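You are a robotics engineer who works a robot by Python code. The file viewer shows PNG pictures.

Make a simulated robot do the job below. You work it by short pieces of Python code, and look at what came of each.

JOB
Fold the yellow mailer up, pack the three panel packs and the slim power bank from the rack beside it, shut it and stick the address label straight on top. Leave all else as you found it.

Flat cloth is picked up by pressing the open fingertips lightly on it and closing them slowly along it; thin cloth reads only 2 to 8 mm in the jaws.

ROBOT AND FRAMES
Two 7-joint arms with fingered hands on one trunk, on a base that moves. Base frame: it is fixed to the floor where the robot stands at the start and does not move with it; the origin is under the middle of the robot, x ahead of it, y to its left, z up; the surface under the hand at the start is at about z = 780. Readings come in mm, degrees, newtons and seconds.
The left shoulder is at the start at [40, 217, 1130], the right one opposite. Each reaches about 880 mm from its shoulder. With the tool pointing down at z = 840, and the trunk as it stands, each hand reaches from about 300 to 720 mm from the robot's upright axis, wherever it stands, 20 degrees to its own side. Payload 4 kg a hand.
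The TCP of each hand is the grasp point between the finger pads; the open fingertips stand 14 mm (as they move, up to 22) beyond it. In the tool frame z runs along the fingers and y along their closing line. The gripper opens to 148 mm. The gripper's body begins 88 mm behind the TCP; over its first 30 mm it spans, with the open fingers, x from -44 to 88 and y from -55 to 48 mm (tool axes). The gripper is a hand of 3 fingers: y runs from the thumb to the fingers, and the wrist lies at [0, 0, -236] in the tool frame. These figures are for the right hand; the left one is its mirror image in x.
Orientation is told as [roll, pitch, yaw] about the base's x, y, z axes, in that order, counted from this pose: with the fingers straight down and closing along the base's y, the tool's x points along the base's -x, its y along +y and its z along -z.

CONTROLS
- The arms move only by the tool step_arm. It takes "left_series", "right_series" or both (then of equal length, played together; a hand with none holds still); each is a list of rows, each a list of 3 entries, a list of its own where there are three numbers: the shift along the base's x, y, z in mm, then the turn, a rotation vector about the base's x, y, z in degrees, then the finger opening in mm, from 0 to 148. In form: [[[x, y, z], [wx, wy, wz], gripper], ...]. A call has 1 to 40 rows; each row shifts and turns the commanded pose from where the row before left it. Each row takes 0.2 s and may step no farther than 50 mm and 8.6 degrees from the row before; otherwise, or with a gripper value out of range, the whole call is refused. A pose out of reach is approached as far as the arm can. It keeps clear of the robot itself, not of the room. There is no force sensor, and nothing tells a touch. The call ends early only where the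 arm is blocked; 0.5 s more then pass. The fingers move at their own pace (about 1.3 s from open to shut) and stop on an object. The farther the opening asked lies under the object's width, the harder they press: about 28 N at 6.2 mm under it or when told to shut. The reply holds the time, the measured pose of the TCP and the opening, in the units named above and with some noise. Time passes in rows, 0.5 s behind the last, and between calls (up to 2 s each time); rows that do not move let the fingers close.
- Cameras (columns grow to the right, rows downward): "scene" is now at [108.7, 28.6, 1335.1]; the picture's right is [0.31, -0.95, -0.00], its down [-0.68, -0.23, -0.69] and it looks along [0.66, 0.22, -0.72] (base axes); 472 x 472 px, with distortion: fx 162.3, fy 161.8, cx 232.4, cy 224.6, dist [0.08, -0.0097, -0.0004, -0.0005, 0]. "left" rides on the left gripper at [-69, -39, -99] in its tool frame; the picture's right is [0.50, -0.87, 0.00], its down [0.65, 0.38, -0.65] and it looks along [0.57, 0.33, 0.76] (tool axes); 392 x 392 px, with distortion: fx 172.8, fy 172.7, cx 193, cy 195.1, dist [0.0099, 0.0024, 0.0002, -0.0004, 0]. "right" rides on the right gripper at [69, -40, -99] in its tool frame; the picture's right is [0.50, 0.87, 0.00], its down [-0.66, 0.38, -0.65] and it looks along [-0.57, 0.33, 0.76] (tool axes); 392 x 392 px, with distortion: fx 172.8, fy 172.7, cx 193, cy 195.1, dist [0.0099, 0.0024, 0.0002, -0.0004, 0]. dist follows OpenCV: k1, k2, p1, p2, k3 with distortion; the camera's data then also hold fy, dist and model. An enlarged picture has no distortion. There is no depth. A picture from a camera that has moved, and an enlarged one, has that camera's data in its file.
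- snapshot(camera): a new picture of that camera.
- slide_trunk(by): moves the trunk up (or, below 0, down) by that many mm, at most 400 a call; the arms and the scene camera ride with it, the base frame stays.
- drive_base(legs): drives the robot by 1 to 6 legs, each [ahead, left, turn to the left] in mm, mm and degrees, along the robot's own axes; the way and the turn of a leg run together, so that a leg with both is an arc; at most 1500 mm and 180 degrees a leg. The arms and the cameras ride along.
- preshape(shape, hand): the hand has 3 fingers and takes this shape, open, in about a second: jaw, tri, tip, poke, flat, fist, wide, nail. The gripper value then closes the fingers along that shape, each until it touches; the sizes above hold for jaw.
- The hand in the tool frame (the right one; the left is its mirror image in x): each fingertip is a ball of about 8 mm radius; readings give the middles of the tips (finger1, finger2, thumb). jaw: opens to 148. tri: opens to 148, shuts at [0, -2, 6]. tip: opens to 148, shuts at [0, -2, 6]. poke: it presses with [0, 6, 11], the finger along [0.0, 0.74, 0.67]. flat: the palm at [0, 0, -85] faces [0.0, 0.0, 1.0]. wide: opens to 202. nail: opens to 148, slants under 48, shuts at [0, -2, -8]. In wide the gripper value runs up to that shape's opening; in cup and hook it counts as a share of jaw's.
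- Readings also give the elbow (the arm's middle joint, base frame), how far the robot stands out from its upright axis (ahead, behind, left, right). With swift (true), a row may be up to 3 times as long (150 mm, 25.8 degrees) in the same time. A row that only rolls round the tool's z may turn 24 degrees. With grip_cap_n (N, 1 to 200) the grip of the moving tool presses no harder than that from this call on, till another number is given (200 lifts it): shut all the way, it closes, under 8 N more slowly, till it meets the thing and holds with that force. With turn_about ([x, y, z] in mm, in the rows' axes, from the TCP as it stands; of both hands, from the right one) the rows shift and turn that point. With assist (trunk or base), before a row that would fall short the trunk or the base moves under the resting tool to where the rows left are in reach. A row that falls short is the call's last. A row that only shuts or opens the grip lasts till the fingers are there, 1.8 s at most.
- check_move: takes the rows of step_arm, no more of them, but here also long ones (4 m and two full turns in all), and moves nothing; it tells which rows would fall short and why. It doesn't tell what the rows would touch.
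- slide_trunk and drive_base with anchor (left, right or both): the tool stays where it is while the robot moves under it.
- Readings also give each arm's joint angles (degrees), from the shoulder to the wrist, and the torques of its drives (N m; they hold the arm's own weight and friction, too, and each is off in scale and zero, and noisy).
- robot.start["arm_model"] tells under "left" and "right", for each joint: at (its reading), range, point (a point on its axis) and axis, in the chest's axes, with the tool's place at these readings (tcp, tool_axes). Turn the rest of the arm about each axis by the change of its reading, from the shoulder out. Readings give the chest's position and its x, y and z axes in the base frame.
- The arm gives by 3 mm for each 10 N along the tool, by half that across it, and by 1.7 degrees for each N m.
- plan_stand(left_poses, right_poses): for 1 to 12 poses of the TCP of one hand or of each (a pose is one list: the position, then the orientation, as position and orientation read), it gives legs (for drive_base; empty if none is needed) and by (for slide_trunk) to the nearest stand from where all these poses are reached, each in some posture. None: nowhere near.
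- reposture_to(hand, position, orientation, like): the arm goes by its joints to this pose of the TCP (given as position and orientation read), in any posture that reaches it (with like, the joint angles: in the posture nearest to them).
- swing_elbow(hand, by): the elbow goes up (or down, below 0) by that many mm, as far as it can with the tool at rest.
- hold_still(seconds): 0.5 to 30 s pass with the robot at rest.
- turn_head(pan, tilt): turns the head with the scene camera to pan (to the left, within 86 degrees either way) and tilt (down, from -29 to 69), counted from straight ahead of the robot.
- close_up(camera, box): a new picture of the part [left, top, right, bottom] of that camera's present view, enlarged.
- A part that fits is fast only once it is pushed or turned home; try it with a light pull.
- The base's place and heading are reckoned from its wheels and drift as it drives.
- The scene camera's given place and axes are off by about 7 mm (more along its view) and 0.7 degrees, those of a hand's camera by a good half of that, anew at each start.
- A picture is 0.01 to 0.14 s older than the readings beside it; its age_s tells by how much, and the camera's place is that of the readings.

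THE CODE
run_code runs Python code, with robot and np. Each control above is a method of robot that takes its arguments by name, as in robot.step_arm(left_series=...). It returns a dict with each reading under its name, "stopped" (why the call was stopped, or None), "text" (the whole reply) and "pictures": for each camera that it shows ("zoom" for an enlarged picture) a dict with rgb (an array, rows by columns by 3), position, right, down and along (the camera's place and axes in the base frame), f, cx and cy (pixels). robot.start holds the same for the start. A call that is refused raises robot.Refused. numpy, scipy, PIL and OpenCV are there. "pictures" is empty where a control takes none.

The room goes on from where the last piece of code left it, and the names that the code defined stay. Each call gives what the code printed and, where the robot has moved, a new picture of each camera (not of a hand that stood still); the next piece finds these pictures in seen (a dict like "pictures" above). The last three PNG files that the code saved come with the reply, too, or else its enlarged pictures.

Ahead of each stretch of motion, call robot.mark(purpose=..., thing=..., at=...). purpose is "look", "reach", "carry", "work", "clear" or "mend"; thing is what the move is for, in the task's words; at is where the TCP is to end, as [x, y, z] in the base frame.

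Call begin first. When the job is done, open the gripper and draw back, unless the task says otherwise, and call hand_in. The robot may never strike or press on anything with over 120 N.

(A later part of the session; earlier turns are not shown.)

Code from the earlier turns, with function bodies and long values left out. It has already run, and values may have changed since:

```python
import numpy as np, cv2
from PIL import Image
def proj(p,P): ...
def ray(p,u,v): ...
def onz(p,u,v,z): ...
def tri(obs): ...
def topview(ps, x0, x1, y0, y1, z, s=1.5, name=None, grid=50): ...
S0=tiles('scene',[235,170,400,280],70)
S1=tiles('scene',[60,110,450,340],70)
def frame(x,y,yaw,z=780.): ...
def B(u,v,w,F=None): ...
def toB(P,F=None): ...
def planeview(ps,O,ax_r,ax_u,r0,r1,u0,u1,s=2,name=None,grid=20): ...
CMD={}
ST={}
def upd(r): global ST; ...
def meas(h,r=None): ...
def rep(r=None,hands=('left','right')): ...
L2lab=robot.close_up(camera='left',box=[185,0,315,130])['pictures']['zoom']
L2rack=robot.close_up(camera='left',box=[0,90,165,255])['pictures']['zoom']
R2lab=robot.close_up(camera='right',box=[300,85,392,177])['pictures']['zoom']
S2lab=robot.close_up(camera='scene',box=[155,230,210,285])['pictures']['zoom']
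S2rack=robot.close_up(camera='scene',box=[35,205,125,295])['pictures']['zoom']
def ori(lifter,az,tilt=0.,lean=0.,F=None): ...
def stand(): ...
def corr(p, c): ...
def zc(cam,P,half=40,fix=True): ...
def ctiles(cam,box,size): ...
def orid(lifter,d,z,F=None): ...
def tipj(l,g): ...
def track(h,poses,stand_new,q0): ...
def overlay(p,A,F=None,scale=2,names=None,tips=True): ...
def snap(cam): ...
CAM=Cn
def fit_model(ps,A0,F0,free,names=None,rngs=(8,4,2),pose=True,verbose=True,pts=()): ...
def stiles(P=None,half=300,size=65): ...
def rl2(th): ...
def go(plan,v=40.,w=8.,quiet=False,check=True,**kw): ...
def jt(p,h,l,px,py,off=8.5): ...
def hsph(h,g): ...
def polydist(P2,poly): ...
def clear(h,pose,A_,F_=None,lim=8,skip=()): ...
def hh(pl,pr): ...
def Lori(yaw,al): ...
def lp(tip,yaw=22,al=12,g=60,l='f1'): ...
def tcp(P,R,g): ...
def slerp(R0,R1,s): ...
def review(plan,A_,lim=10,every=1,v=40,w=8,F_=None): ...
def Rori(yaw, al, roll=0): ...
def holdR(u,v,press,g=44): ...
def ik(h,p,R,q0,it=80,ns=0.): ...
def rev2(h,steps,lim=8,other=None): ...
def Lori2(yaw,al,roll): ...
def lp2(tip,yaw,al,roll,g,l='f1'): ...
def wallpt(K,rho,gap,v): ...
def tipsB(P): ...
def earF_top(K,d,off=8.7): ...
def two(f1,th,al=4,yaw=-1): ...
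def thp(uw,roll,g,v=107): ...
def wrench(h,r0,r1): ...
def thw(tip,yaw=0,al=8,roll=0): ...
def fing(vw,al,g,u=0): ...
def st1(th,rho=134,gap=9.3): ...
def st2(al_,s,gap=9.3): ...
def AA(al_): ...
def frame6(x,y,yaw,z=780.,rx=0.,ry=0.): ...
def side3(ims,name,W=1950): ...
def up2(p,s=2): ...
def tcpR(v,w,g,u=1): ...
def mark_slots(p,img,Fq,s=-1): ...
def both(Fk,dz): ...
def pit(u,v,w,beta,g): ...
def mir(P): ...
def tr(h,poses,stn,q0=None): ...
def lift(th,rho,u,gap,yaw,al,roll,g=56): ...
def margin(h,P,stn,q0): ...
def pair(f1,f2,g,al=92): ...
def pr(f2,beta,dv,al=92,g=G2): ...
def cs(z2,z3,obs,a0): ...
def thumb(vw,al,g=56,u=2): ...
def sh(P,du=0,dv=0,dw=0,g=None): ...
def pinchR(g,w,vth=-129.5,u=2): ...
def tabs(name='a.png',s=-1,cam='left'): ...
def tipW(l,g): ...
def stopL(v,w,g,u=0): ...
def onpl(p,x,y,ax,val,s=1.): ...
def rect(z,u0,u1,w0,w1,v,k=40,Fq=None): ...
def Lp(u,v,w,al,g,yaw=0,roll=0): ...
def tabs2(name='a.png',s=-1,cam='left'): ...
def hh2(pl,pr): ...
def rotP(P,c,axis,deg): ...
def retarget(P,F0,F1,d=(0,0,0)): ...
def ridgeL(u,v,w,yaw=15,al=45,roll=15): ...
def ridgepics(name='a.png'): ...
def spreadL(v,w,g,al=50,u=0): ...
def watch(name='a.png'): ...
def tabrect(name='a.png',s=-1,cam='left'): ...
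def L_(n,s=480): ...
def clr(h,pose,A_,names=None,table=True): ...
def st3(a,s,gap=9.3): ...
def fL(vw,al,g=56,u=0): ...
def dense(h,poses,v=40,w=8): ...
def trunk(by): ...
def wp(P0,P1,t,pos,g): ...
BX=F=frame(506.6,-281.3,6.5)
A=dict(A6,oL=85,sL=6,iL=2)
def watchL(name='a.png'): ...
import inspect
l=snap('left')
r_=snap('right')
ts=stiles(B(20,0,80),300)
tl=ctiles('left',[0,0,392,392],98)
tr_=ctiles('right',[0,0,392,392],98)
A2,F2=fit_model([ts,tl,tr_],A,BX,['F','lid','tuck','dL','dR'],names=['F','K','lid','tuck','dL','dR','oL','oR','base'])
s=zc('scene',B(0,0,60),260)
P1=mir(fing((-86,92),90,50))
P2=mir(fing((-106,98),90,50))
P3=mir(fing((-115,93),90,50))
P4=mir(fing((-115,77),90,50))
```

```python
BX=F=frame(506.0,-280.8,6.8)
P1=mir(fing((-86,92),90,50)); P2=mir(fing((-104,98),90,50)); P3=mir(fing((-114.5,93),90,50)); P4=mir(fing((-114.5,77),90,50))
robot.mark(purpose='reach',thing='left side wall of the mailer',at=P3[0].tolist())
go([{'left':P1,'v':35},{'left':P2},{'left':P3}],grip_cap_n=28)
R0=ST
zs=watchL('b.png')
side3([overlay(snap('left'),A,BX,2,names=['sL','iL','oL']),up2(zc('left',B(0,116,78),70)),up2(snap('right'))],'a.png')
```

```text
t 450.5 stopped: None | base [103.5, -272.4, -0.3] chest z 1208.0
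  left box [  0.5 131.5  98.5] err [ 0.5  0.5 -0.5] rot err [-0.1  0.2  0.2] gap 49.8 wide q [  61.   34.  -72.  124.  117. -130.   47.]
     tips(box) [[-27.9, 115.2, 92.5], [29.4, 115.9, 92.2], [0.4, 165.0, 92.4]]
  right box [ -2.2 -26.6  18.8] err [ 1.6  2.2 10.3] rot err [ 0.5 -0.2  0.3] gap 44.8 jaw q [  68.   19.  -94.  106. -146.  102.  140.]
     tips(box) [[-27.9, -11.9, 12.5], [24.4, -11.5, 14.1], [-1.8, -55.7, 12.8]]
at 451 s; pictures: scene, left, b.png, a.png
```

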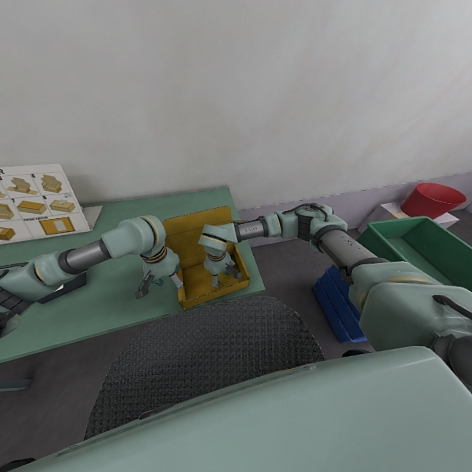

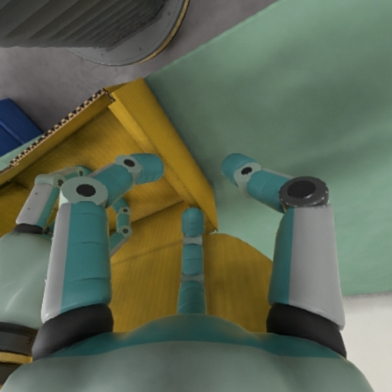

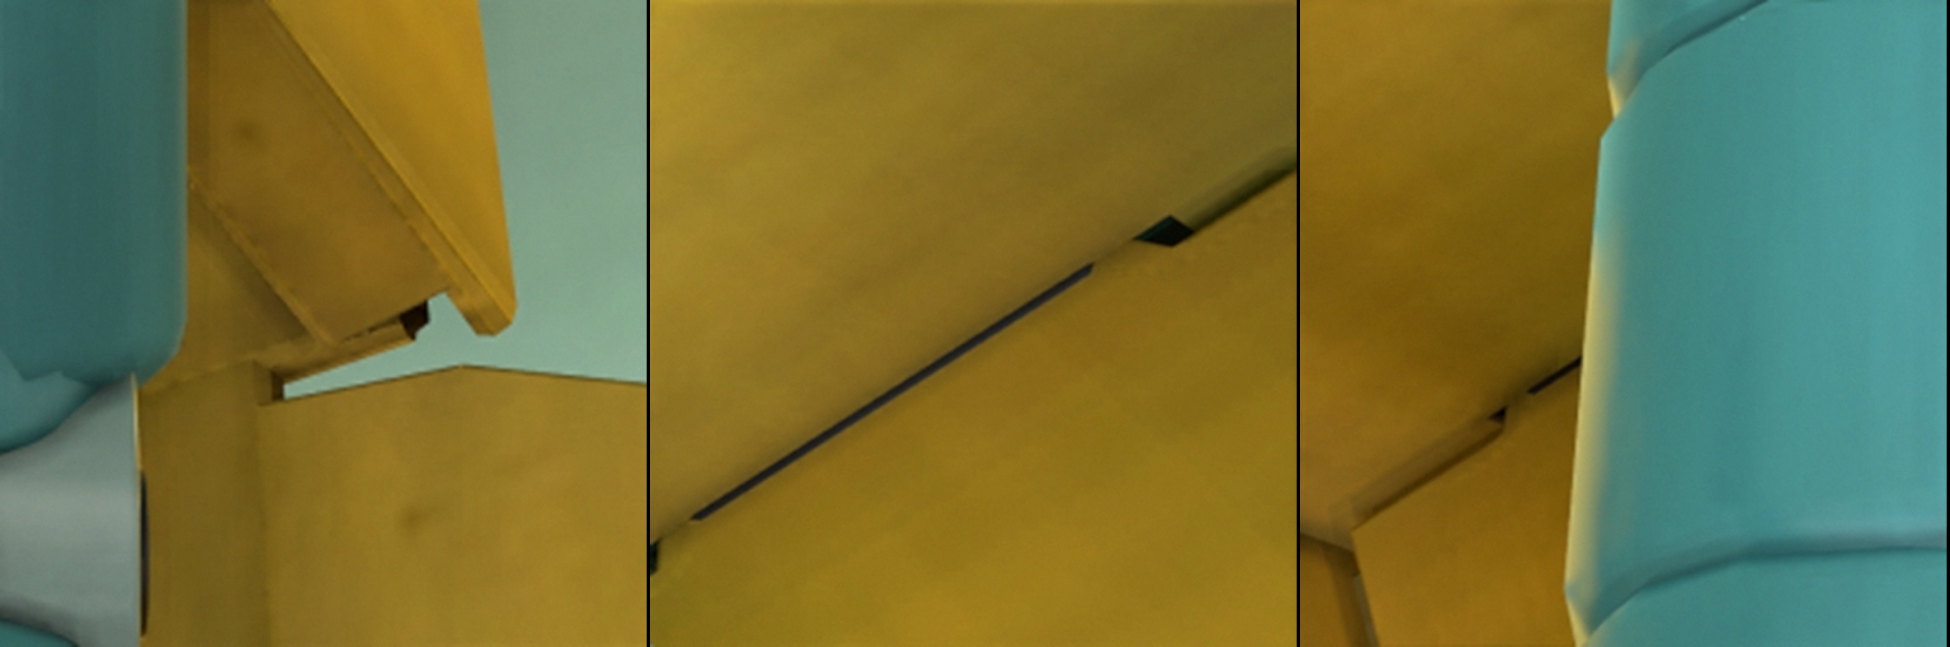

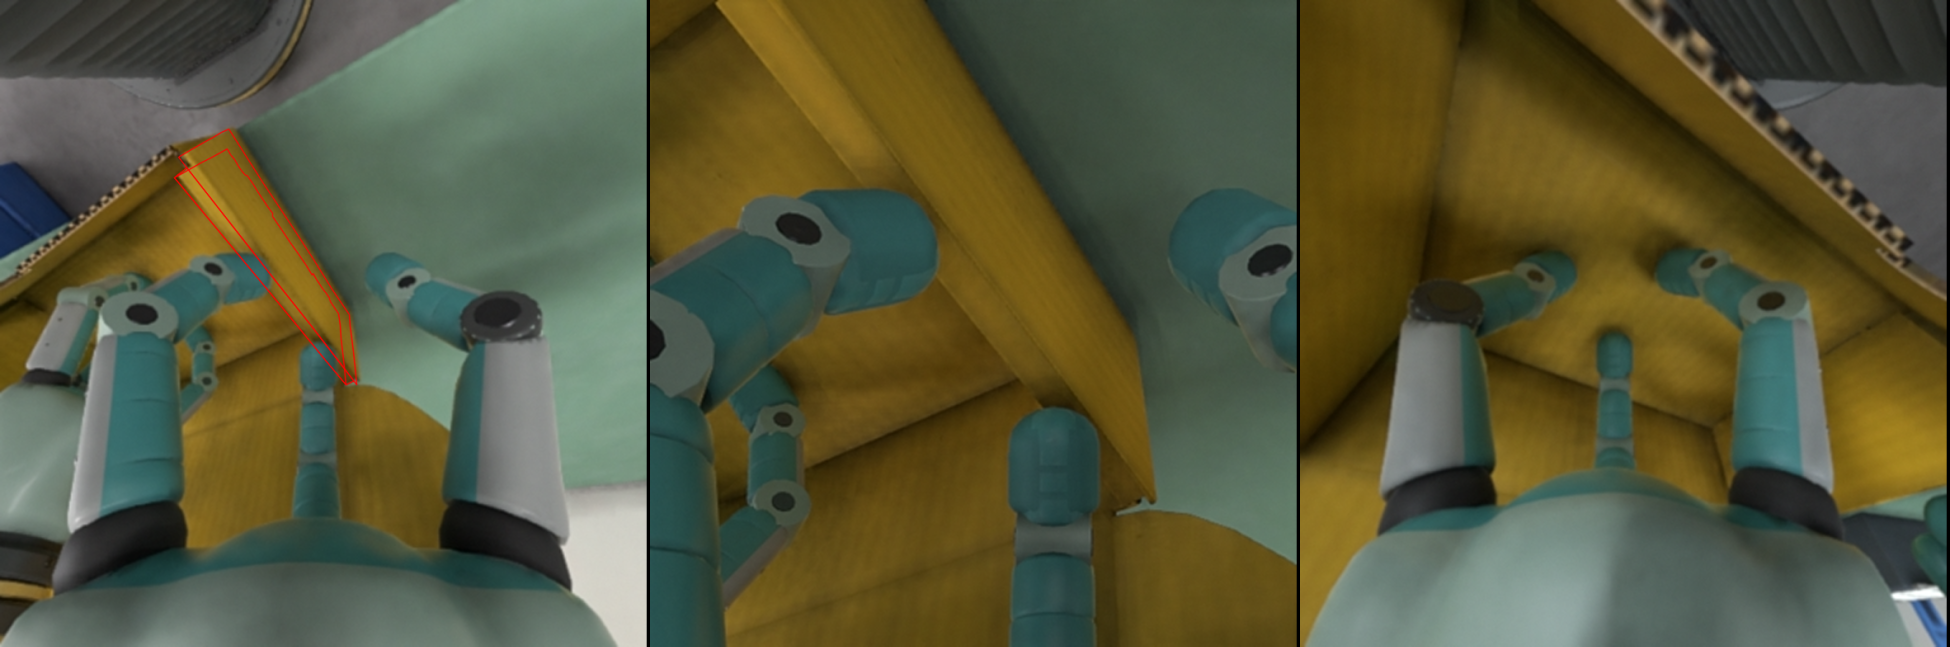

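```python
robot.mark(purpose='work',thing='left side wall of the mailer',at=P4[0].tolist())
go([{'left':P4,'v':3.5},{'left':P4,'n':12}])
print(wrench('left',R0,ST))
zs=watchL('b.png')
```

```text
t 454.0 stopped: None | base [103.5, -272.4, -0.3] chest z 1208.5
  left box [  0.8 130.5  92.8] err [ 0.8 -0.5  9.8] rot err [-0.9 -0.   0.2] gap 48.6 wide q [  59.   34.  -71.  123.  115. -129.   45.]
     tips(box) [[-27.6, 114.1, 87.0], [28.6, 114.5, 86.7], [0.7, 163.9, 86.3]]
  right box [ -2.1 -26.8  19. ] err [ 1.7  2.  10.5] rot err [ 0.6 -0.1  0.3] gap 43.9 jaw q [  67.   19.  -94.  106. -146.  102.  139.]
     tips(box) [[-27.8, -12.1, 12.8], [24.0, -11.0, 13.4], [-1.7, -56.6, 12.7]]
(array([-9.1,  0.2, -5.3, -2.9, -0.4, -0.1,  0. ]), array([  3.2,  -0.8, -28.9]), array([-1.3, -0.2, -0.2]))
at 454 s; pictures: scene, left, b.png
```

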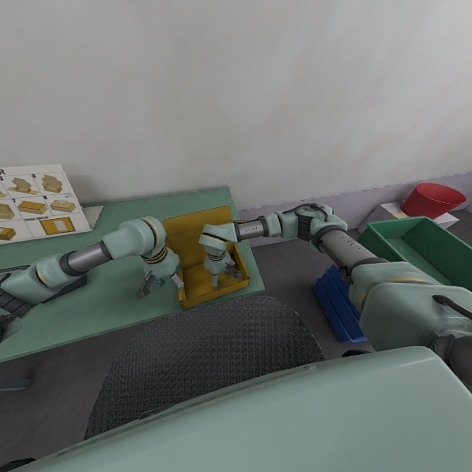

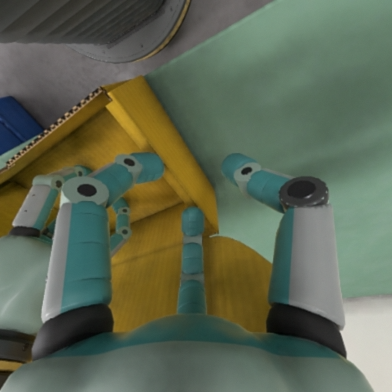

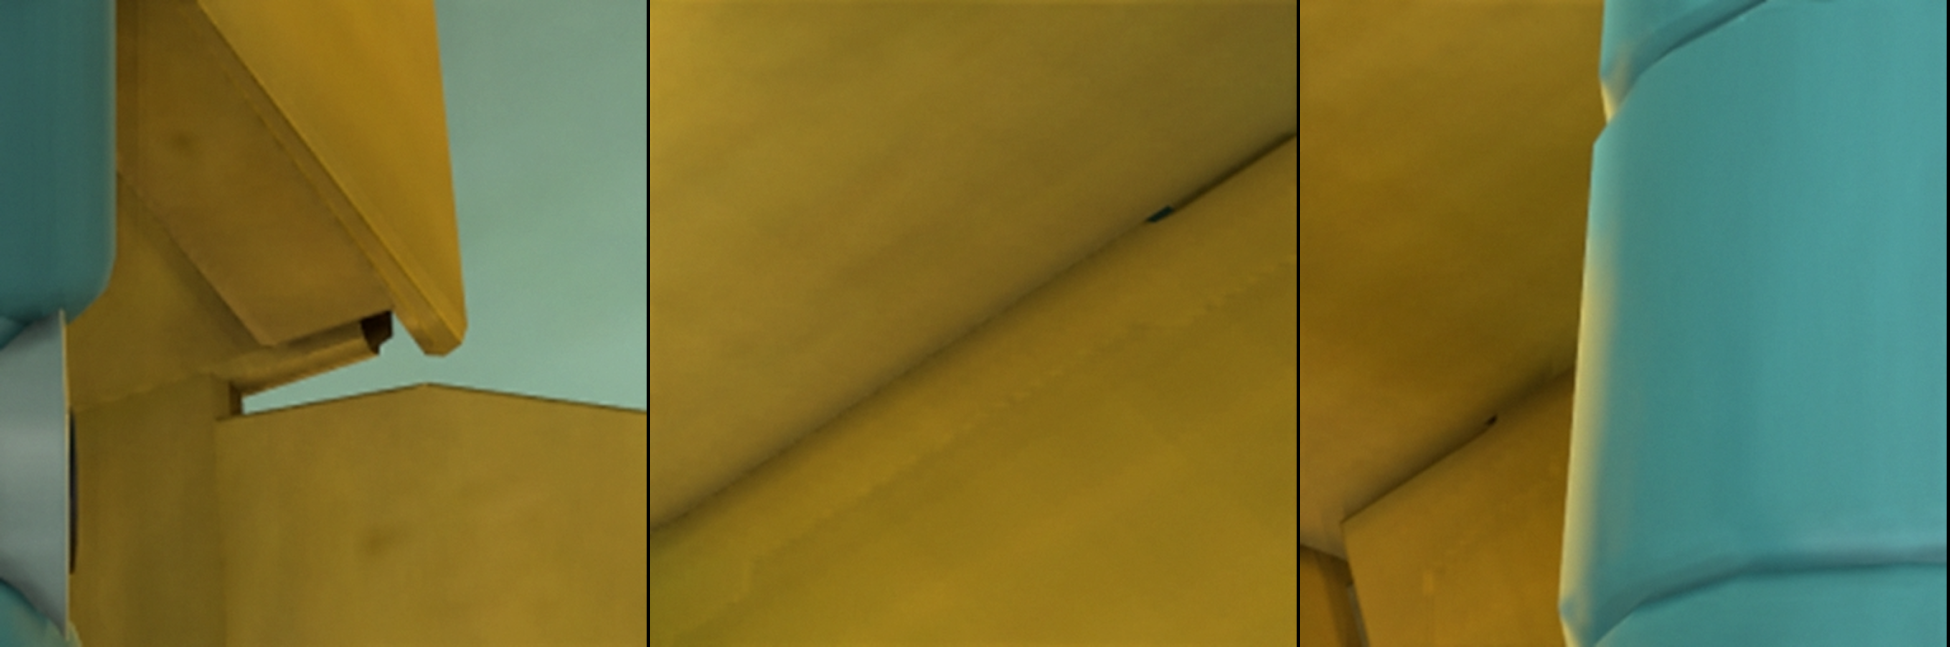

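View /workdir/runs/start0

```text
1.1G	/workdir/runs/start0
1.1M	/workdir/runs/start0/a.png
984K	/workdir/runs/start0/a72.png
988K	/workdir/runs/start0/a90.png
1.0M	/workdir/runs/start0/b.png
448K	/workdir/runs/start0/c.png
4.0K	/workdir/runs/start0/now.json
657M	/workdir/runs/start0/pics
4.0K	/workdir/runs/start0/pics/000_left.json
196K	/workdir/runs/start0/pics/000_left.png
4.0K	/workdir/runs/start0/pics/000_right.json
192K	/workdir/runs/start0/pics/000_right.png
4.0K	/workdir/runs/start0/pics/000_scene.json
288K	/workdir/runs/start0/pics/000_scene.png
4.0K	/workdir/runs/start0/pics/001_left.json
200K	/workdir/runs/start0/pics/001_left.png
4.0K	/workdir/runs/start0/pics/001_right.json
184K	/workdir/runs/start0/pics/001_right.png
4.0K	/workdir/runs/start0/pics/001_scene.json
288K	/workdir/runs/start0/pics/001_scene.png
4.0K	/workdir/runs/start0/pics/002_zoom.json
288K	/workdir/runs/start0/pics/002_zoom.png
4.0K	/workdir/runs/start0/pics/003_zoom.json
280K	/workdir/runs/start0/pics/003_zoom.png
4.0K	/workdir/runs/start0/pics/004_zoom.json
296K	/workdir/runs/start0/pics/004_zoom.png
4.0K	/workdir/runs/start0/pics/005_zoom.json
284K	/workdir/runs/start0/pics/005_zoom.png
4.0K	/workdir/runs/start0/pics/006_zoom.json
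280K	/workdir/runs/start0/pics/006_zoom.png
4.0K	/workdir/runs/start0/pics/007_zoom.json
176K	/workdir/runs/start0/pics/007_zoom.png
4.0K	/workdir/runs/start0/pics/008_zoom.json
268K	/workdir/runs/start0/pics/008_zoom.png
4.0K	/workdir/runs/start0/pics/009_zoom.json
240K	/workdir/runs/start0/pics/009_zoom.png
4.0K	/workdir/runs/start0/pics/010_zoom.json
256K	/workdir/runs/start0/pics/010_zoom.png
4.0K	/workdir/runs/start0/pics/011_zoom.json
248K	/workdir/runs/start0/pics/011_zoom.png
4.0K	/workdir/runs/start0/pics/012_zoom.json
240K	/workdir/runs/start0/pics/012_zoom.png
4.0K	/workdir/runs/start0/pics/013_zoom.json
240K	/workdir/runs/start0/pics/013_zoom.png
4.0K	/workdir/runs/start0/pics/014_zoom.json
168K	/workdir/runs/start0/pics/014_zoom.png
4.0K	/workdir/runs/start0/pics/015_zoom.json
176K	/workdir/runs/start0/pics/015_zoom.png
4.0K	/workdir/runs/start0/pics/016_zoom.json
172K	/workdir/runs/start0/pics/016_zoom.png
4.0K	/workdir/runs/start0/pics/017_zoom.json
156K	/workdir/runs/start0/pics/017_zoom.png
4.0K	/workdir/runs/start0/pics/018_zoom.json
176K	/workdir/runs/start0/pics/018_zoom.png
4.0K	/workdir/runs/start0/pics/019_zoom.json
176K	/workdir/runs/start0/pics/019_zoom.png
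4.0K	/workdir/runs/start0/pics/020_zoom.json
152K	/workdir/runs/start0/pics/020_zoom.png
4.0K	/workdir/runs/start0/pics/021_zoom.json
168K	/workdir/runs/start0/pics/021_zoom.png
4.0K	/workdir/runs/start0/pics/022_zoom.json
188K	/workdir/runs/start0/pics/022_zoom.png
4.0K	/workdir/runs/start0/pics/023_zoom.json
152K	/workdir/runs/start0/pics/023_zoom.png
4.0K	/workdir/runs/start0/pics/024_zoom.json
168K	/workdir/runs/start0/pics/024_zoom.png
4.0K	/workdir/runs/start0/pics/025_zoom.json
184K	/workdir/runs/start0/pics/025_zoom.png
4.0K	/workdir/runs/start0/pics/026_zoom.json
252K	/workdir/runs/start0/pics/026_zoom.png
4.0K	/workdir/runs/start0/pics/027_zoom.json
264K	/workdir/runs/start0/pics/027_zoom.png
4.0K	/workdir/runs/start0/pics/028_zoom.json
248K	/workdir/runs/start0/pics/028_zoom.png
4.0K	/workdir/runs/start0/pics/029_zoom.json
232K	/workdir/runs/start0/pics/029_zoom.png
4.0K	/workdir/runs/start0/pics/030_zoom.json
248K	/workdir/runs/start0/pics/030_zoom.png
4.0K	/workdir/runs/start0/pics/031_zoom.json
280K	/workdir/runs/start0/pics/031_zoom.png
4.0K	/workdir/runs/start0/pics/032_zoom.json
240K	/workdir/runs/start0/pics/032_zoom.png
4.0K	/workdir/runs/start0/pics/033_zoom.json
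236K	/workdir/runs/start0/pics/033_zoom.png
4.0K	/workdir/runs/start0/pics/034_zoom.json
280K	/workdir/runs/start0/pics/034_zoom.png
4.0K	/workdir/runs/start0/pics/035_zoom.json
268K	/workdir/runs/start0/pics/035_zoom.png
4.0K	/workdir/runs/start0/pics/036_zoom.json
220K	/workdir/runs/start0/pics/036_zoom.png
4.0K	/workdir/runs/start0/pics/037_zoom.json
276K	/workdir/runs/start0/pics/037_zoom.png
4.0K	/workdir/runs/start0/pics/038_zoom.json
260K	/workdir/runs/start0/pics/038_zoom.png
4.0K	/workdir/runs/start0/pics/039_zoom.json
272K	/workdir/runs/start0/pics/039_zoom.png
4.0K	/workdir/runs/start0/pics/040_zoom.json
232K	/workdir/runs/start0/pics/040_zoom.png
4.0K	/workdir/runs/start0/pics/041_zoom.json
268K	/workdir/runs/start0/pics/041_zoom.png
4.0K	/workdir/runs/start0/pics/042_zoom.json
248K	/workdir/runs/start0/pics/042_zoom.png
4.0K	/workdir/runs/start0/pics/043_zoom.json
260K	/workdir/runs/start0/pics/043_zoom.png
4.0K	/workdir/runs/start0/pics/044_zoom.json
240K	/workdir/runs/start0/pics/044_zoom.png
4.0K	/workdir/runs/start0/pics/045_zoom.json
240K	/workdir/runs/start0/pics/045_zoom.png
4.0K	/workdir/runs/start0/pics/046_zoom.json
244K	/workdir/runs/start0/pics/046_zoom.png
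4.0K	/workdir/runs/start0/pics/047_zoom.json
240K	/workdir/runs/start0/pics/047_zoom.png
4.0K	/workdir/runs/start0/pics/048_zoom.json
240K	/workdir/runs/start0/pics/048_zoom.png
4.0K	/workdir/runs/start0/pics/049_zoom.json
220K	/workdir/runs/start0/pics/049_zoom.png
4.0K	/workdir/runs/start0/pics/050_zoom.json
236K	/workdir/runs/start0/pics/050_zoom.png
4.0K	/workdir/runs/start0/pics/051_zoom.json
236K	/workdir/runs/start0/pics/051_zoom.png
4.0K	/workdir/runs/start0/pics/052_zoom.json
224K	/workdir/runs/start0/pics/052_zoom.png
4.0K	/workdir/runs/start0/pics/053_zoom.json
216K	/workdir/runs/start0/pics/053_zoom.png
4.0K	/workdir/runs/start0/pics/054_zoom.json
176K	/workdir/runs/start0/pics/054_zoom.png
4.0K	/workdir/runs/start0/pics/055_zoom.json
228K	/workdir/runs/start0/pics/055_zoom.png
4.0K	/workdir/runs/start0/pics/056_zoom.json
228K	/workdir/runs/start0/pics/056_zoom.png
4.0K	/workdir/runs/start0/pics/057_zoom.json
172K	/workdir/runs/start0/pics/057_zoom.png
4.0K	/workdir/runs/start0/pics/058_zoom.json
268K	/workdir/runs/start0/pics/058_zoom.png
4.0K	/workdir/runs/start0/pics/059_zoom.json
180K	/workdir/runs/start0/pics/059_zoom.png
4.0K	/workdir/runs/start0/pics/060_zoom.json
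296K	/workdir/runs/start0/pics/060_zoom.png
4.0K	/workdir/runs/start0/pics/061_zoom.json
312K	/workdir/runs/start0/pics/061_zoom.png
4.0K	/workdir/runs/start0/pics/064_left.json
192K	/workdir/runs/start0/pics/064_left.png
4.0K	/workdir/runs/start0/pics/064_right.json
184K	/workdir/runs/start0/pics/064_right.png
4.0K	/workdir/runs/start0/pics/064_scene.json
272K	/workdir/runs/start0/pics/064_scene.png
4.0K	/workdir/runs/start0/pics/065_zoom.json
240K	/workdir/runs/start0/pics/065_zoom.png
4.0K	/workdir/runs/start0/pics/066_zoom.json
240K	/workdir/runs/start0/pics/066_zoom.png
4.0K	/workdir/runs/start0/pics/067_zoom.json
224K	/workdir/runs/start0/pics/067_zoom.png
4.0K	/workdir/runs/start0/pics/068_zoom.json
248K	/workdir/runs/start0/pics/068_zoom.png
4.0K	/workdir/runs/start0/pics/069_zoom.json
244K	/workdir/runs/start0/pics/069_zoom.png
4.0K	/workdir/runs/start0/pics/070_zoom.json
232K	/workdir/runs/start0/pics/070_zoom.png
4.0K	/workdir/runs/start0/pics/071_zoom.json
248K	/workdir/runs/start0/pics/071_zoom.png
4.0K	/workdir/runs/start0/pics/072_zoom.json
240K	/workdir/runs/start0/pics/072_zoom.png
4.0K	/workdir/runs/start0/pics/073_zoom.json
232K	/workdir/runs/start0/pics/073_zoom.png
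4.0K	/workdir/runs/start0/pics/074_zoom.json
232K	/workdir/runs/start0/pics/074_zoom.png
4.0K	/workdir/runs/start0/pics/075_zoom.json
232K	/workdir/runs/start0/pics/075_zoom.png
4.0K	/workdir/runs/start0/pics/076_zoom.json
232K	/workdir/runs/start0/pics/076_zoom.png
4.0K	/workdir/runs/start0/pics/077_zoom.json
156K	/workdir/runs/start0/pics/077_zoom.png
4.0K	/workdir/runs/start0/pics/078_zoom.json
164K	/workdir/runs/start0/pics/078_zoom.png
4.0K	/workdir/runs/start0/pics/079_zoom.json
164K	/workdir/runs/start0/pics/079_zoom.png
4.0K	/workdir/runs/start0/pics/080_zoom.json
156K	/workdir/runs/start0/pics/080_zoom.png
4.0K	/workdir/runs/start0/pics/081_zoom.json
172K	/workdir/runs/start0/pics/081_zoom.png
4.0K	/workdir/runs/start0/pics/082_zoom.json
172K	/workdir/runs/start0/pics/082_zoom.png
4.0K	/workdir/runs/start0/pics/083_zoom.json
156K	/workdir/runs/start0/pics/083_zoom.png
< truncated lines 185-6123 >
272K	/workdir/runs/start0/pics/924_scene.png
4.0K	/workdir/runs/start0/pics/925_scene.json
272K	/workdir/runs/start0/pics/925_scene.png
4.0K	/workdir/runs/start0/pics/926_zoom.json
288K	/workdir/runs/start0/pics/926_zoom.png
4.0K	/workdir/runs/start0/pics/928_left.json
180K	/workdir/runs/start0/pics/928_left.png
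4.0K	/workdir/runs/start0/pics/928_right.json
188K	/workdir/runs/start0/pics/928_right.png
4.0K	/workdir/runs/start0/pics/928_scene.json
272K	/workdir/runs/start0/pics/928_scene.png
4.0K	/workdir/runs/start0/pics/930_left.json
176K	/workdir/runs/start0/pics/930_left.png
4.0K	/workdir/runs/start0/pics/930_right.json
188K	/workdir/runs/start0/pics/930_right.png
4.0K	/workdir/runs/start0/pics/930_scene.json
272K	/workdir/runs/start0/pics/930_scene.png
4.0K	/workdir/runs/start0/pics/933_scene.json
272K	/workdir/runs/start0/pics/933_scene.png
4.0K	/workdir/runs/start0/pics/934_zoom.json
228K	/workdir/runs/start0/pics/934_zoom.png
4.0K	/workdir/runs/start0/pics/935_zoom.json
252K	/workdir/runs/start0/pics/935_zoom.png
4.0K	/workdir/runs/start0/pics/936_zoom.json
244K	/workdir/runs/start0/pics/936_zoom.png
4.0K	/workdir/runs/start0/pics/937_zoom.json
252K	/workdir/runs/start0/pics/937_zoom.png
4.0K	/workdir/runs/start0/pics/938_zoom.json
268K	/workdir/runs/start0/pics/938_zoom.png
4.0K	/workdir/runs/start0/pics/939_zoom.json
256K	/workdir/runs/start0/pics/939_zoom.png
4.0K	/workdir/runs/start0/pics/940_zoom.json
256K	/workdir/runs/start0/pics/940_zoom.png
4.0K	/workdir/runs/start0/pics/941_zoom.json
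280K	/workdir/runs/start0/pics/941_zoom.png
4.0K	/workdir/runs/start0/pics/942_zoom.json
264K	/workdir/runs/start0/pics/942_zoom.png
4.0K	/workdir/runs/start0/pics/943_zoom.json
240K	/workdir/runs/start0/pics/943_zoom.png
4.0K	/workdir/runs/start0/pics/944_zoom.json
252K	/workdir/runs/start0/pics/944_zoom.png
4.0K	/workdir/runs/start0/pics/945_zoom.json
244K	/workdir/runs/start0/pics/945_zoom.png
4.0K	/workdir/runs/start0/pics/946_left.json
184K	/workdir/runs/start0/pics/946_left.png
4.0K	/workdir/runs/start0/pics/947_zoom.json
180K	/workdir/runs/start0/pics/947_zoom.png
4.0K	/workdir/runs/start0/pics/948_scene.json
272K	/workdir/runs/start0/pics/948_scene.png
4.0K	/workdir/runs/start0/pics/949_zoom.json
296K	/workdir/runs/start0/pics/949_zoom.png
4.0K	/workdir/runs/start0/pics/950_left.json
188K	/workdir/runs/start0/pics/950_left.png
4.0K	/workdir/runs/start0/pics/950_right.json
180K	/workdir/runs/start0/pics/950_right.png
4.0K	/workdir/runs/start0/pics/950_scene.json
272K	/workdir/runs/start0/pics/950_scene.png
4.0K	/workdir/runs/start0/pics/953_scene.json
272K	/workdir/runs/start0/pics/953_scene.png
4.0K	/workdir/runs/start0/pics/954_zoom.json
224K	/workdir/runs/start0/pics/954_zoom.png
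4.0K	/workdir/runs/start0/pics/955_zoom.json
248K	/workdir/runs/start0/pics/955_zoom.png
4.0K	/workdir/runs/start0/pics/956_zoom.json
244K	/workdir/runs/start0/pics/956_zoom.png
4.0K	/workdir/runs/start0/pics/957_zoom.json
252K	/workdir/runs/start0/pics/957_zoom.png
4.0K	/workdir/runs/start0/pics/958_zoom.json
276K	/workdir/runs/start0/pics/958_zoom.png
4.0K	/workdir/runs/start0/pics/959_zoom.json
260K	/workdir/runs/start0/pics/959_zoom.png
4.0K	/workdir/runs/start0/pics/960_zoom.json
256K	/workdir/runs/start0/pics/960_zoom.png
4.0K	/workdir/runs/start0/pics/961_zoom.json
280K	/workdir/runs/start0/pics/961_zoom.png
4.0K	/workdir/runs/start0/pics/962_zoom.json
260K	/workdir/runs/start0/pics/962_zoom.png
4.0K	/workdir/runs/start0/pics/963_zoom.json
240K	/workdir/runs/start0/pics/963_zoom.png
4.0K	/workdir/runs/start0/pics/964_zoom.json
252K	/workdir/runs/start0/pics/964_zoom.png
4.0K	/workdir/runs/start0/pics/965_zoom.json
240K	/workdir/runs/start0/pics/965_zoom.png
4.0K	/workdir/runs/start0/pics/966_left.json
196K	/workdir/runs/start0/pics/966_left.png
4.0K	/workdir/runs/start0/pics/967_zoom.json
180K	/workdir/runs/start0/pics/967_zoom.png
4.0K	/workdir/runs/start0/pics/968_scene.json
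272K	/workdir/runs/start0/pics/968_scene.png
4.0K	/workdir/runs/start0/pics/969_zoom.json
272K	/workdir/runs/start0/pics/969_zoom.png
4.0K	/workdir/runs/start0/pics/970_left.json
196K	/workdir/runs/start0/pics/970_left.png
4.0K	/workdir/runs/start0/pics/970_right.json
180K	/workdir/runs/start0/pics/970_right.png
4.0K	/workdir/runs/start0/pics/970_scene.json
272K	/workdir/runs/start0/pics/970_scene.png
4.0K	/workdir/runs/start0/pics/973_scene.json
272K	/workdir/runs/start0/pics/973_scene.png
4.0K	/workdir/runs/start0/pics/974_zoom.json
228K	/workdir/runs/start0/pics/974_zoom.png
4.0K	/workdir/runs/start0/pics/975_zoom.json
244K	/workdir/runs/start0/pics/975_zoom.png
4.0K	/workdir/runs/start0/pics/976_zoom.json
240K	/workdir/runs/start0/pics/976_zoom.png
4.0K	/workdir/runs/start0/pics/977_zoom.json
256K	/workdir/runs/start0/pics/977_zoom.png
4.0K	/workdir/runs/start0/pics/978_zoom.json
276K	/workdir/runs/start0/pics/978_zoom.png
4.0K	/workdir/runs/start0/pics/979_zoom.json
260K	/workdir/runs/start0/pics/979_zoom.png
4.0K	/workdir/runs/start0/pics/980_zoom.json
256K	/workdir/runs/start0/pics/980_zoom.png
4.0K	/workdir/runs/start0/pics/981_zoom.json
280K	/workdir/runs/start0/pics/981_zoom.png
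4.0K	/workdir/runs/start0/pics/982_zoom.json
264K	/workdir/runs/start0/pics/982_zoom.png
4.0K	/workdir/runs/start0/pics/983_zoom.json
236K	/workdir/runs/start0/pics/983_zoom.png
4.0K	/workdir/runs/start0/pics/984_zoom.json
252K	/workdir/runs/start0/pics/984_zoom.png
4.0K	/workdir/runs/start0/pics/985_zoom.json
240K	/workdir/runs/start0/pics/985_zoom.png
4.0K	/workdir/runs/start0/pics/986_left.json
196K	/workdir/runs/start0/pics/986_left.png
4.0K	/workdir/runs/start0/pics/987_zoom.json
180K	/workdir/runs/start0/pics/987_zoom.png
4.0K	/workdir/runs/start0/pics/988_scene.json
272K	/workdir/runs/start0/pics/988_scene.png
4.0K	/workdir/runs/start0/pics/989_zoom.json
272K	/workdir/runs/start0/pics/989_zoom.png
4.0K	/workdir/runs/start0/pics/990_left.json
200K	/workdir/runs/start0/pics/990_left.png
4.0K	/workdir/runs/start0/pics/990_right.json
188K	/workdir/runs/start0/pics/990_right.png
4.0K	/workdir/runs/start0/pics/990_scene.json
272K	/workdir/runs/start0/pics/990_scene.png
4.0K	/workdir/runs/start0/pics/993_scene.json
272K	/workdir/runs/start0/pics/993_scene.png
4.0K	/workdir/runs/start0/pics/994_zoom.json
220K	/workdir/runs/start0/pics/994_zoom.png
4.0K	/workdir/runs/start0/pics/995_zoom.json
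244K	/workdir/runs/start0/pics/995_zoom.png
4.0K	/workdir/runs/start0/pics/996_zoom.json
244K	/workdir/runs/start0/pics/996_zoom.png
4.0K	/workdir/runs/start0/pics/997_zoom.json
252K	/workdir/runs/start0/pics/997_zoom.png
4.0K	/workdir/runs/start0/pics/998_zoom.json
276K	/workdir/runs/start0/pics/998_zoom.png
4.0K	/workdir/runs/start0/pics/999_zoom.json
260K	/workdir/runs/start0/pics/999_zoom.png
0	/workdir/runs/start0/printed.txt
1.2M	/workdir/runs/start0/v1.png
1.2M	/workdir/runs/start0/v10.png
1.3M	/workdir/runs/start0/v11.png
1.3M	/workdir/runs/start0/v12.png
1.3M	/workdir/runs/start0/v13.png
1.4M	/workdir/runs/start0/v14.png
1.4M	/workdir/runs/start0/v15.png
1.3M	/workdir/runs/start0/v16.png
1.4M	/workdir/runs/start0/v17.png
1.4M	/workdir/runs/start0/v18.png
1.3M	/workdir/runs/start0/v19.png
1.3M	/workdir/runs/start0/v2.png
812K	/workdir/runs/start0/v20.png
840K	/workdir/runs/start0/v21.png
1.5M	/workdir/runs/start0/v22.png
1.5M	/workdir/runs/start0/v23.png
864K	/workdir/runs/start0/v24.png
1.4M	/workdir/runs/start0/v25.png
1.3M	/workdir/runs/start0/v26.png
1.3M	/workdir/runs/start0/v27.png
1.5M	/workdir/runs/start0/v28.png
1.4M	/workdir/runs/start0/v29.png
1.3M	/workdir/runs/start0/v3.png
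1.5M	/workdir/runs/start0/v30.png
1.7M	/workdir/runs/start0/v31.png
1.2M	/workdir/runs/start0/v32.png
1.2M	/workdir/runs/start0/v4.png
1.3M	/workdir/runs/start0/v5.png
1.4M	/workdir/runs/start0/v6.png
1.4M	/workdir/runs/start0/v7.png
1.4M	/workdir/runs/start0/v8.png
1.2M	/workdir/runs/start0/v9.png
```

```python
import os,glob
print(os.getcwd(), sorted(os.listdir('.'))[:80])
def ispic(x): return isinstance(x,dict) and 'rgb' in x and 'position' in x
for k,v in list(globals().items()):
    if ispic(v): print(k,v['rgb'].shape,np.round(v['position']),np.round(v['along'],2),round(v['f']))
    elif isinstance(v,(list,tuple)) and len(v) and ispic(v[0]): print(k,'list',len(v),np.round(v[0]['position']),np.round(v[0]['along'],2),round(v[0]['f']))
```

```text
/workdir/runs/start0 ['.link', '.mark', '.new', '.shown', 'a.png', 'a72.png', 'a90.png', 'b.png', 'c.png', 'now.json', 'pics', 'printed.txt', 'v1.png', 'v10.png', 'v11.png', 'v12.png', 'v13.png', 'v14.png', 'v15.png', 'v16.png', 'v17.png', 'v18.png', 'v19.png', 'v2.png', 'v20.png', 'v21.png', 'v22.png', 'v23.png', 'v24.png', 'v25.png', 'v26.png', 'v27.png', 'v28.png', 'v29.png', 'v3.png', 'v30.png', 'v31.png', 'v32.png', 'v4.png', 'v5.png', 'v6.png', 'v7.png', 'v8.png', 'v9.png']
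z1 (392, 392, 3) [404. -95. 906.] [ 0.6 -0.7 -0.4] 665
z2 (472, 472, 3) [ 211. -296. 1412.] [ 0.7 -0.1 -0.7] 911
z3 (472, 472, 3) [ 213. -299. 1337.] [ 0.7 -0.1 -0.7] 1980
S0 list 6 [ 109.   29. 1335.] [ 0.7  0.2 -0.7] 1099
S1 list 28 [ 109.   29. 1335.] [ 0.7  0.2 -0.7] 1144
pS (472, 472, 3) [ 109.   29. 1335.] [ 0.7  0.2 -0.7] 162
S2 list 12 [ 275.  -47. 1432.] [ 0.7  0.1 -0.7] 1278
R2 list 12 [ 611. -104. 1195.] [ 0.6  0.3 -0.8] 690
L2lab (392, 392, 3) [ 658.  315. 1173.] [-0.5  0.4 -0.8] 524
L2rack (392, 392, 3) [ 658.  315. 1173.] [-0.5  0.4 -0.8] 412
R2lab (392, 392, 3) [ 611. -104. 1195.] [ 0.6  0.3 -0.8] 742
S2lab (472, 472, 3) [ 275.  -47. 1432.] [ 0.7  0.1 -0.7] 1404
S2rack (472, 472, 3) [ 275.  -47. 1432.] [ 0.7  0.1 -0.7] 883
c1 (472, 472, 3) [ 275.  -47. 1432.] [ 0.7  0.1 -0.7] 1414
pl (392, 392, 3) [394. -95. 917.] [ 0.7 -0.6 -0.4] 173
R3 list 16 [ 470. -228.  933.] [ 0.6  0.5 -0.6] 627
Rtip (392, 392, 3) [ 470. -228.  933.] [ 0.6  0.5 -0.6] 848
L4 list 12 [ 796.  -31. 1008.] [-0.6 -0.2 -0.8] 530
S4 list 12 [ 276.  -49. 1434.] [ 0.7  0.1 -0.7] 1278
ps (472, 472, 3) [ 213. -298. 1334.] [ 0.7 -0.1 -0.7] 162
s (472, 472, 3) [ 212. -298. 1412.] [ 0.7 -0.1 -0.7] 570
L5 list 12 [803. -33. 898.] [-0.6 -0.2 -0.8] 530
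b2 (392, 392, 3) [ 469. -229.  934.] [ 0.6  0.5 -0.6] 485
b3 (472, 472, 3) [ 274.  -49. 1431.] [ 0.7  0.1 -0.7] 1706
A0 (392, 392, 3) [ 503. -232.  881.] [ 0.5  0.5 -0.7] 522
S6 list 12 [ 279.  -50. 1429.] [ 0.7  0.1 -0.7] 702
pS0 (472, 472, 3) [ 113.   28. 1333.] [ 0.7  0.2 -0.7] 162
pS6 (472, 472, 3) [ 279.  -50. 1429.] [ 0.7  0.1 -0.7] 162
l (392, 392, 3) [ 417. -143.  911.] [ 0.6 -0.3 -0.8] 173
S7 list 12 [ 279.  -50. 1429.] [ 0.7  0.1 -0.7] 1278
S8 list 12 [ 278.  -52. 1430.] [ 0.7  0.1 -0.7] 1033
L8 list 12 [ 678. -281.  899.] [-0.6 -0.1 -0.8] 492
S9 list 9 [ 217. -303. 1396.] [ 0.7 -0.1 -0.7] 1182
L9 list 12 [ 585. -321.  954.] [ 0.4 -0.5 -0.8] 492
S9r list 9 [ 214. -301. 1398.] [ 0.7 -0.1 -0.8] 1182
L9r list 12 [ 588. -328.  953.] [ 0.4 -0.5 -0.8] 492
R9r list 9 [ 479. -768.  918.] [ 0.8  0.4 -0.5] 619
tl list 25 [ 417. -143.  911.] [ 0.6 -0.3 -0.8] 704
Z (472, 472, 3) [ 211. -300. 1334.] [ 0.7 -0.1 -0.7] 473
SS list 12 [ 211. -301. 1334.] [ 0.7 -0.1 -0.7] 1192
Zp (472, 472, 3) [ 211. -300. 1333.] [ 0.7 -0.1 -0.7] 479
LL list 12 [630.  -2. 850.] [ 0.1 -0.9 -0.3] 459
t0 list 3 [ 417. -305.  893.] [ 0.6 -0.4 -0.7] 2423
Zh (472, 472, 3) [ 211. -299. 1333.] [ 0.7 -0.1 -0.7] 466
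S list 12 [ 213. -297. 1334.] [ 0.7 -0.1 -0.7] 1194
Rt list 36 [ 429. -420.  990.] [ 0.5  0.4 -0.8] 1054
pR (392, 392, 3) [ 332. -533.  900.] [0.9 0.3 0. ] 173
z (392, 392, 3) [394. -59. 924.] [ 0.6 -0.7 -0.4] 2423
im list 12 [ 213. -298. 1334.] [ 0.7 -0.1 -0.7] 1194
r_ (392, 392, 3) [ 438. -359.  904.] [ 0.5  0.4 -0.8] 173
Lt list 16 [ 462. -214.  917.] [ 0.6 -0.6 -0.4] 1047
z4 (392, 392, 3) [ 425. -412.  930.] [ 0.5  0.4 -0.8] 693
za (392, 392, 3) [ 419. -237.  974.] [ 0.6 -0.2 -0.8] 2423
zb (392, 392, 3) [ 419. -237.  974.] [ 0.6 -0.2 -0.8] 2430
z0 (472, 472, 3) [ 213. -298. 1334.] [ 0.7 -0.1 -0.7] 2660
pr_ (392, 392, 3) [ 436. -522.  981.] [ 0.5  0.7 -0.5] 173
zc_ (392, 392, 3) [394. -93. 917.] [ 0.7 -0.6 -0.4] 2423
zs list 3 [ 414. -114.  973.] [ 0.6 -0.3 -0.8] 2423
zs0 list 3 [394. -93. 917.] [ 0.7 -0.6 -0.4] 2423
zs1 list 3 [394. -93. 917.] [ 0.7 -0.6 -0.4] 2423
y1 (392, 392, 3) [404. -95. 906.] [ 0.6 -0.7 -0.4] 2430
y2 (392, 392, 3) [394. -59. 924.] [ 0.6 -0.7 -0.4] 2423
y3 (392, 392, 3) [ 455. -457.  918.] [ 0.5  0.4 -0.7] 1033
y4 (472, 472, 3) [ 214. -297. 1337.] [ 0.7 -0.1 -0.7] 2724
zs2 list 3 [395. -95. 917.] [ 0.7 -0.6 -0.4] 2423
y5 (392, 392, 3) [ 428. -431.  916.] [ 0.5  0.4 -0.8] 1360
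y6 (472, 472, 3) [ 213. -298. 1334.] [ 0.7 -0.1 -0.7] 2724
zs3 list 3 [394. -59. 924.] [ 0.6 -0.7 -0.4] 2423
za_ (392, 392, 3) [ 423. -409.  932.] [ 0.5  0.4 -0.8] 2058
zs4 list 3 [393. -59. 923.] [ 0.6 -0.7 -0.4] 2423
zs5 list 3 [ 417. -305.  893.] [ 0.6 -0.4 -0.7] 2423
t1 list 3 [ 416. -310.  895.] [ 0.6 -0.4 -0.7] 2423
t2 list 3 [ 416. -314.  894.] [ 0.6 -0.4 -0.7] 2423
t3 list 3 [ 416. -316.  895.] [ 0.6 -0.4 -0.7] 2423
t4 list 3 [ 417. -322.  895.] [ 0.6 -0.4 -0.7] 2423
w0 list 3 [ 455. -457.  918.] [ 0.5  0.5 -0.7] 1425
w1 list 3 [ 455. -457.  918.] [ 0.5  0.5 -0.7] 1420
w2 list 2 [ 455. -457.  918.] [ 0.5  0.5 -0.7] 496
w3 list 3 [ 455. -457.  916.] [ 0.5  0.5 -0.7] 1368
w4 list 3 [ 455. -457.  916.] [ 0.5  0.5 -0.7] 1364
w5 list 3 [ 455. -458.  916.] [ 0.5  0.5 -0.7] 1389
w6 list 3 [ 455. -456.  916.] [ 0.5  0.5 -0.7] 1336
w7 list 3 [ 456. -450.  917.] [ 0.5  0.5 -0.7] 1315
tr_ list 25 [ 438. -359.  904.] [ 0.5  0.4 -0.8] 704
zl (392, 392, 3) [400. -44. 937.] [ 0.7 -0.7 -0.2] 351
ts list 9 [ 212. -298. 1412.] [ 0.7 -0.1 -0.7] 1183
at 454 s; pictures: none, as the robot has not moved
```

```python
side3([up2(L2rack),up2(S2rack)],'a.png')
side3([up2(L2lab),up2(S2lab),up2(R2lab)],'b.png')
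print([ (k,np.round(v,2).tolist()) for k,v in CAM.items()])
# stored pictures that see the card
import json
def loadpic(n):
    j=json.load(open(f'pics/{n}.json')); j['rgb']=np.array(Image.open(f'pics/{n}.png').convert('RGB')); 
    for k in ('position','right','down','along'): j[k]=np.array(j[k],float)
    return j
print(open('pics/002_zoom.json').read())
```

```text
[('scene', [1.3, -0.53, 1.23, 0.34, -0.09, 0.26]), ('right', [1.52, 1.82, -9.51, 0.12, 0.11, -0.14]), ('left', [2.04, -3.43, -4.4, 0.14, -0.21, -0.13])]
{"position": [108.7, 28.6, 1335.1], "right": [0.3131, -0.9497, -0.0005], "down": [-0.6842, -0.2251, -0.6937], "along": [0.6587, 0.2175, -0.7203], "f": 860.8, "cx": 352.2, "cy": 569.2, "age_s": 0.019}
at 454 s; pictures: a.png, b.png
```

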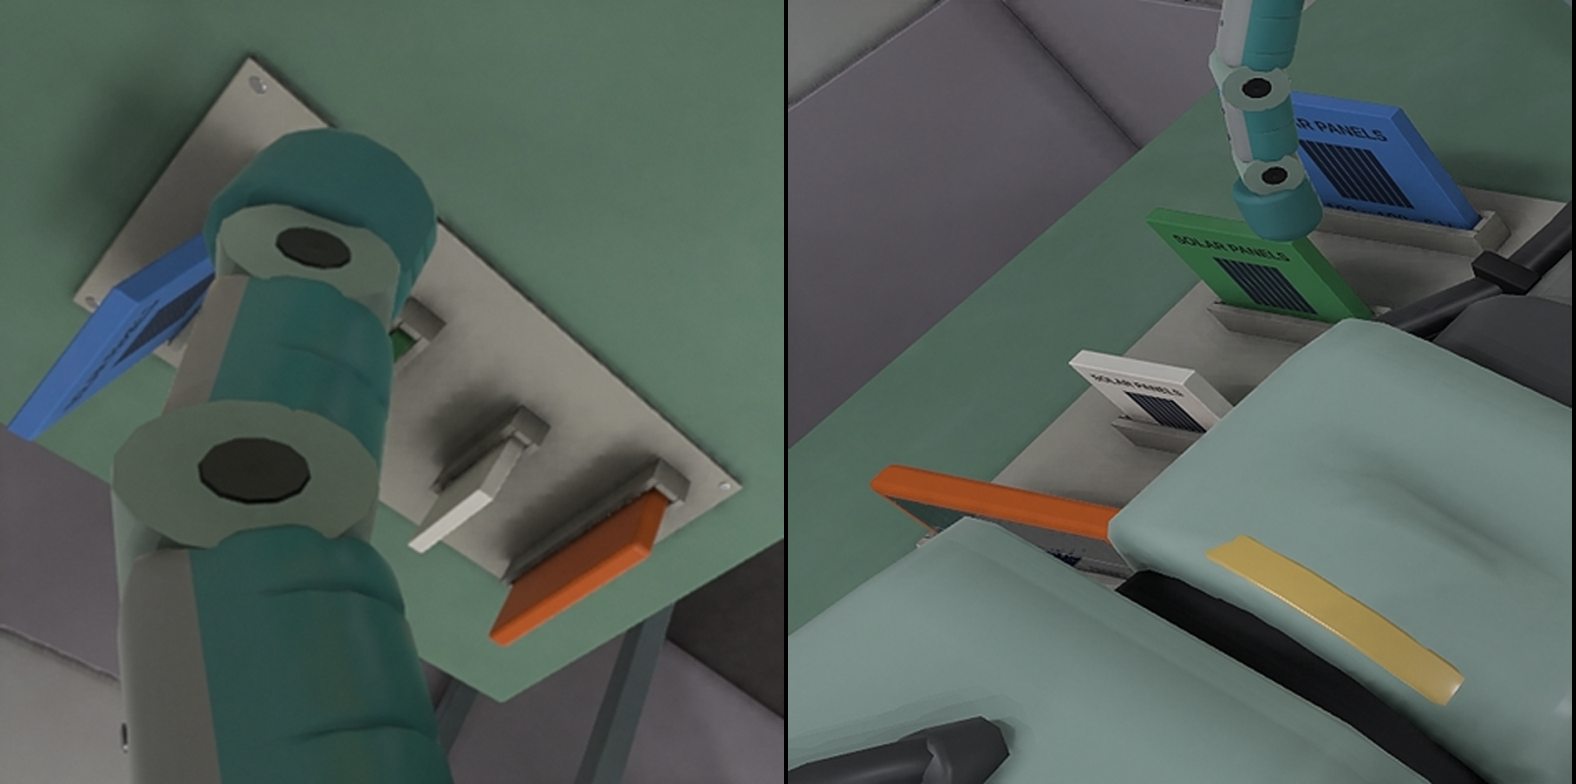

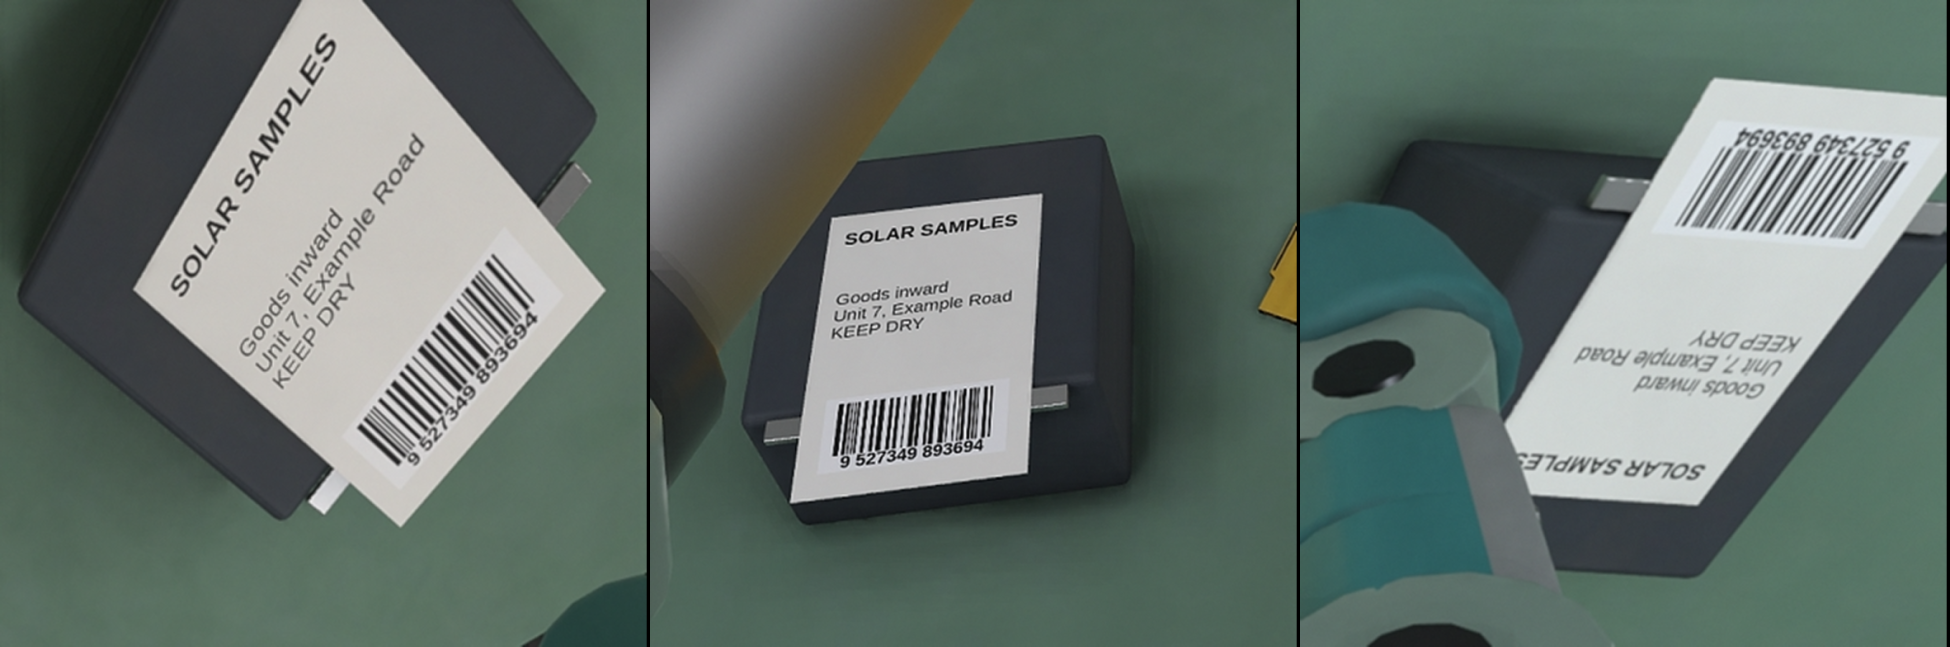

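```python
Lr=corr(L2rack,CAM['left']); Sr=corr(S2rack,CAM['scene'])
def Lq(x,y): return (Lr,(x+.5)/2-.5,(y+.5)/2-.5)
def Sq(x,y): return (Sr,(x-788+.5)/1.661-.5,(y+.5)/1.661-.5)
for n,a,b in [('white near back',(478,490),(1194,370)),('white near front',(490,500),(1182,381)),('white far back',(410,543),(1081,351)),('white far front',(421,551),(1071,363)),
              ('blue near back',(113,288),(1401,106)),('blue near front',(135,298),(1391,117)),('orange far back',(490,634),(890,466)),('orange far front',(503,644),(873,485))]:
    X,e=tri([Lq(*a),Sq(*b)]); print(n,np.round(X,1),np.round(e,1))
for n,a in [('plate',(250,57)),('plate',(75,300)),('plate',(741,487)),('table corner',(502,701))]: print(n,np.round(onz(*Lq(*a),783),1))
print('blue far',np.round(onz(*Lq(8,428),895),1),'orange near',np.round(onz(*Lq(640,548),860),1))
Ll=corr(L2lab,CAM['left']); Sl=corr(S2lab,CAM['scene']); Rl=corr(R2lab,CAM['right'])
k=647/392; ks=647/472
def q3(p,x,y,off,k): return (p,(x-off+.5)/k-.5,(y+.5)/k-.5)
for n,obs in [('far left',[q3(Ll,133,290,0,k),q3(Sl,832,218,650,ks),q3(Rl,1698,505,1300,k)]),('near left',[q3(Ll,401,527,0,k),q3(Sl,790,502,650,ks)]),('near right',[q3(Ll,606,290,0,k),q3(Sl,1028,472,650,ks),q3(Rl,1714,78,1300,k)]),('far right',[q3(Sl,1042,194,650,ks),q3(Rl,1462,492,1300,k)])]:
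    X,e=tri(obs); print(n,np.round(X,1),np.round(e,1))
tv=topview(S1+S0,400,1100,-100,900,780,1.3,'a.png')
```

```text
white near back [573.6 654.9 848.6] [1.4 1.4]
white near front [566.1 654.2 849.8] [1.2 1.2]
white far back [572.4 720.2 847.5] [1.9 1.9]
white far front [565.4 720.  847.4] [1.3 1.3]
blue near back [725.  634.1 891.3] [1.3 1.3]
blue near front [719.  636.9 887.7] [2. 2.]
orange far back [498.5 753.7 845.4] [1.9 1.9]
orange far front [488.5 753.1 845.7] [0.8 0.8]
plate [760.5 590.1 783. ]
plate [758.  779.1 783. ]
plate [461.6 588.4 783. ]
table corner [413.1 897.  783. ]
blue far [722.9 732.9 895. ] orange near [502.1 606.3 860. ]
far left [632.9 298.6 856.1] [1.8 1.4 0.4]
near left [525.9 259.7 855.1] [1.8 1.8]
near right [551.7 188.3 855.7] [1.9 1.5 0.4]
far right [659.6 229.7 853.4] [0.2 0.2]
at 454 s; pictures: a.png
```

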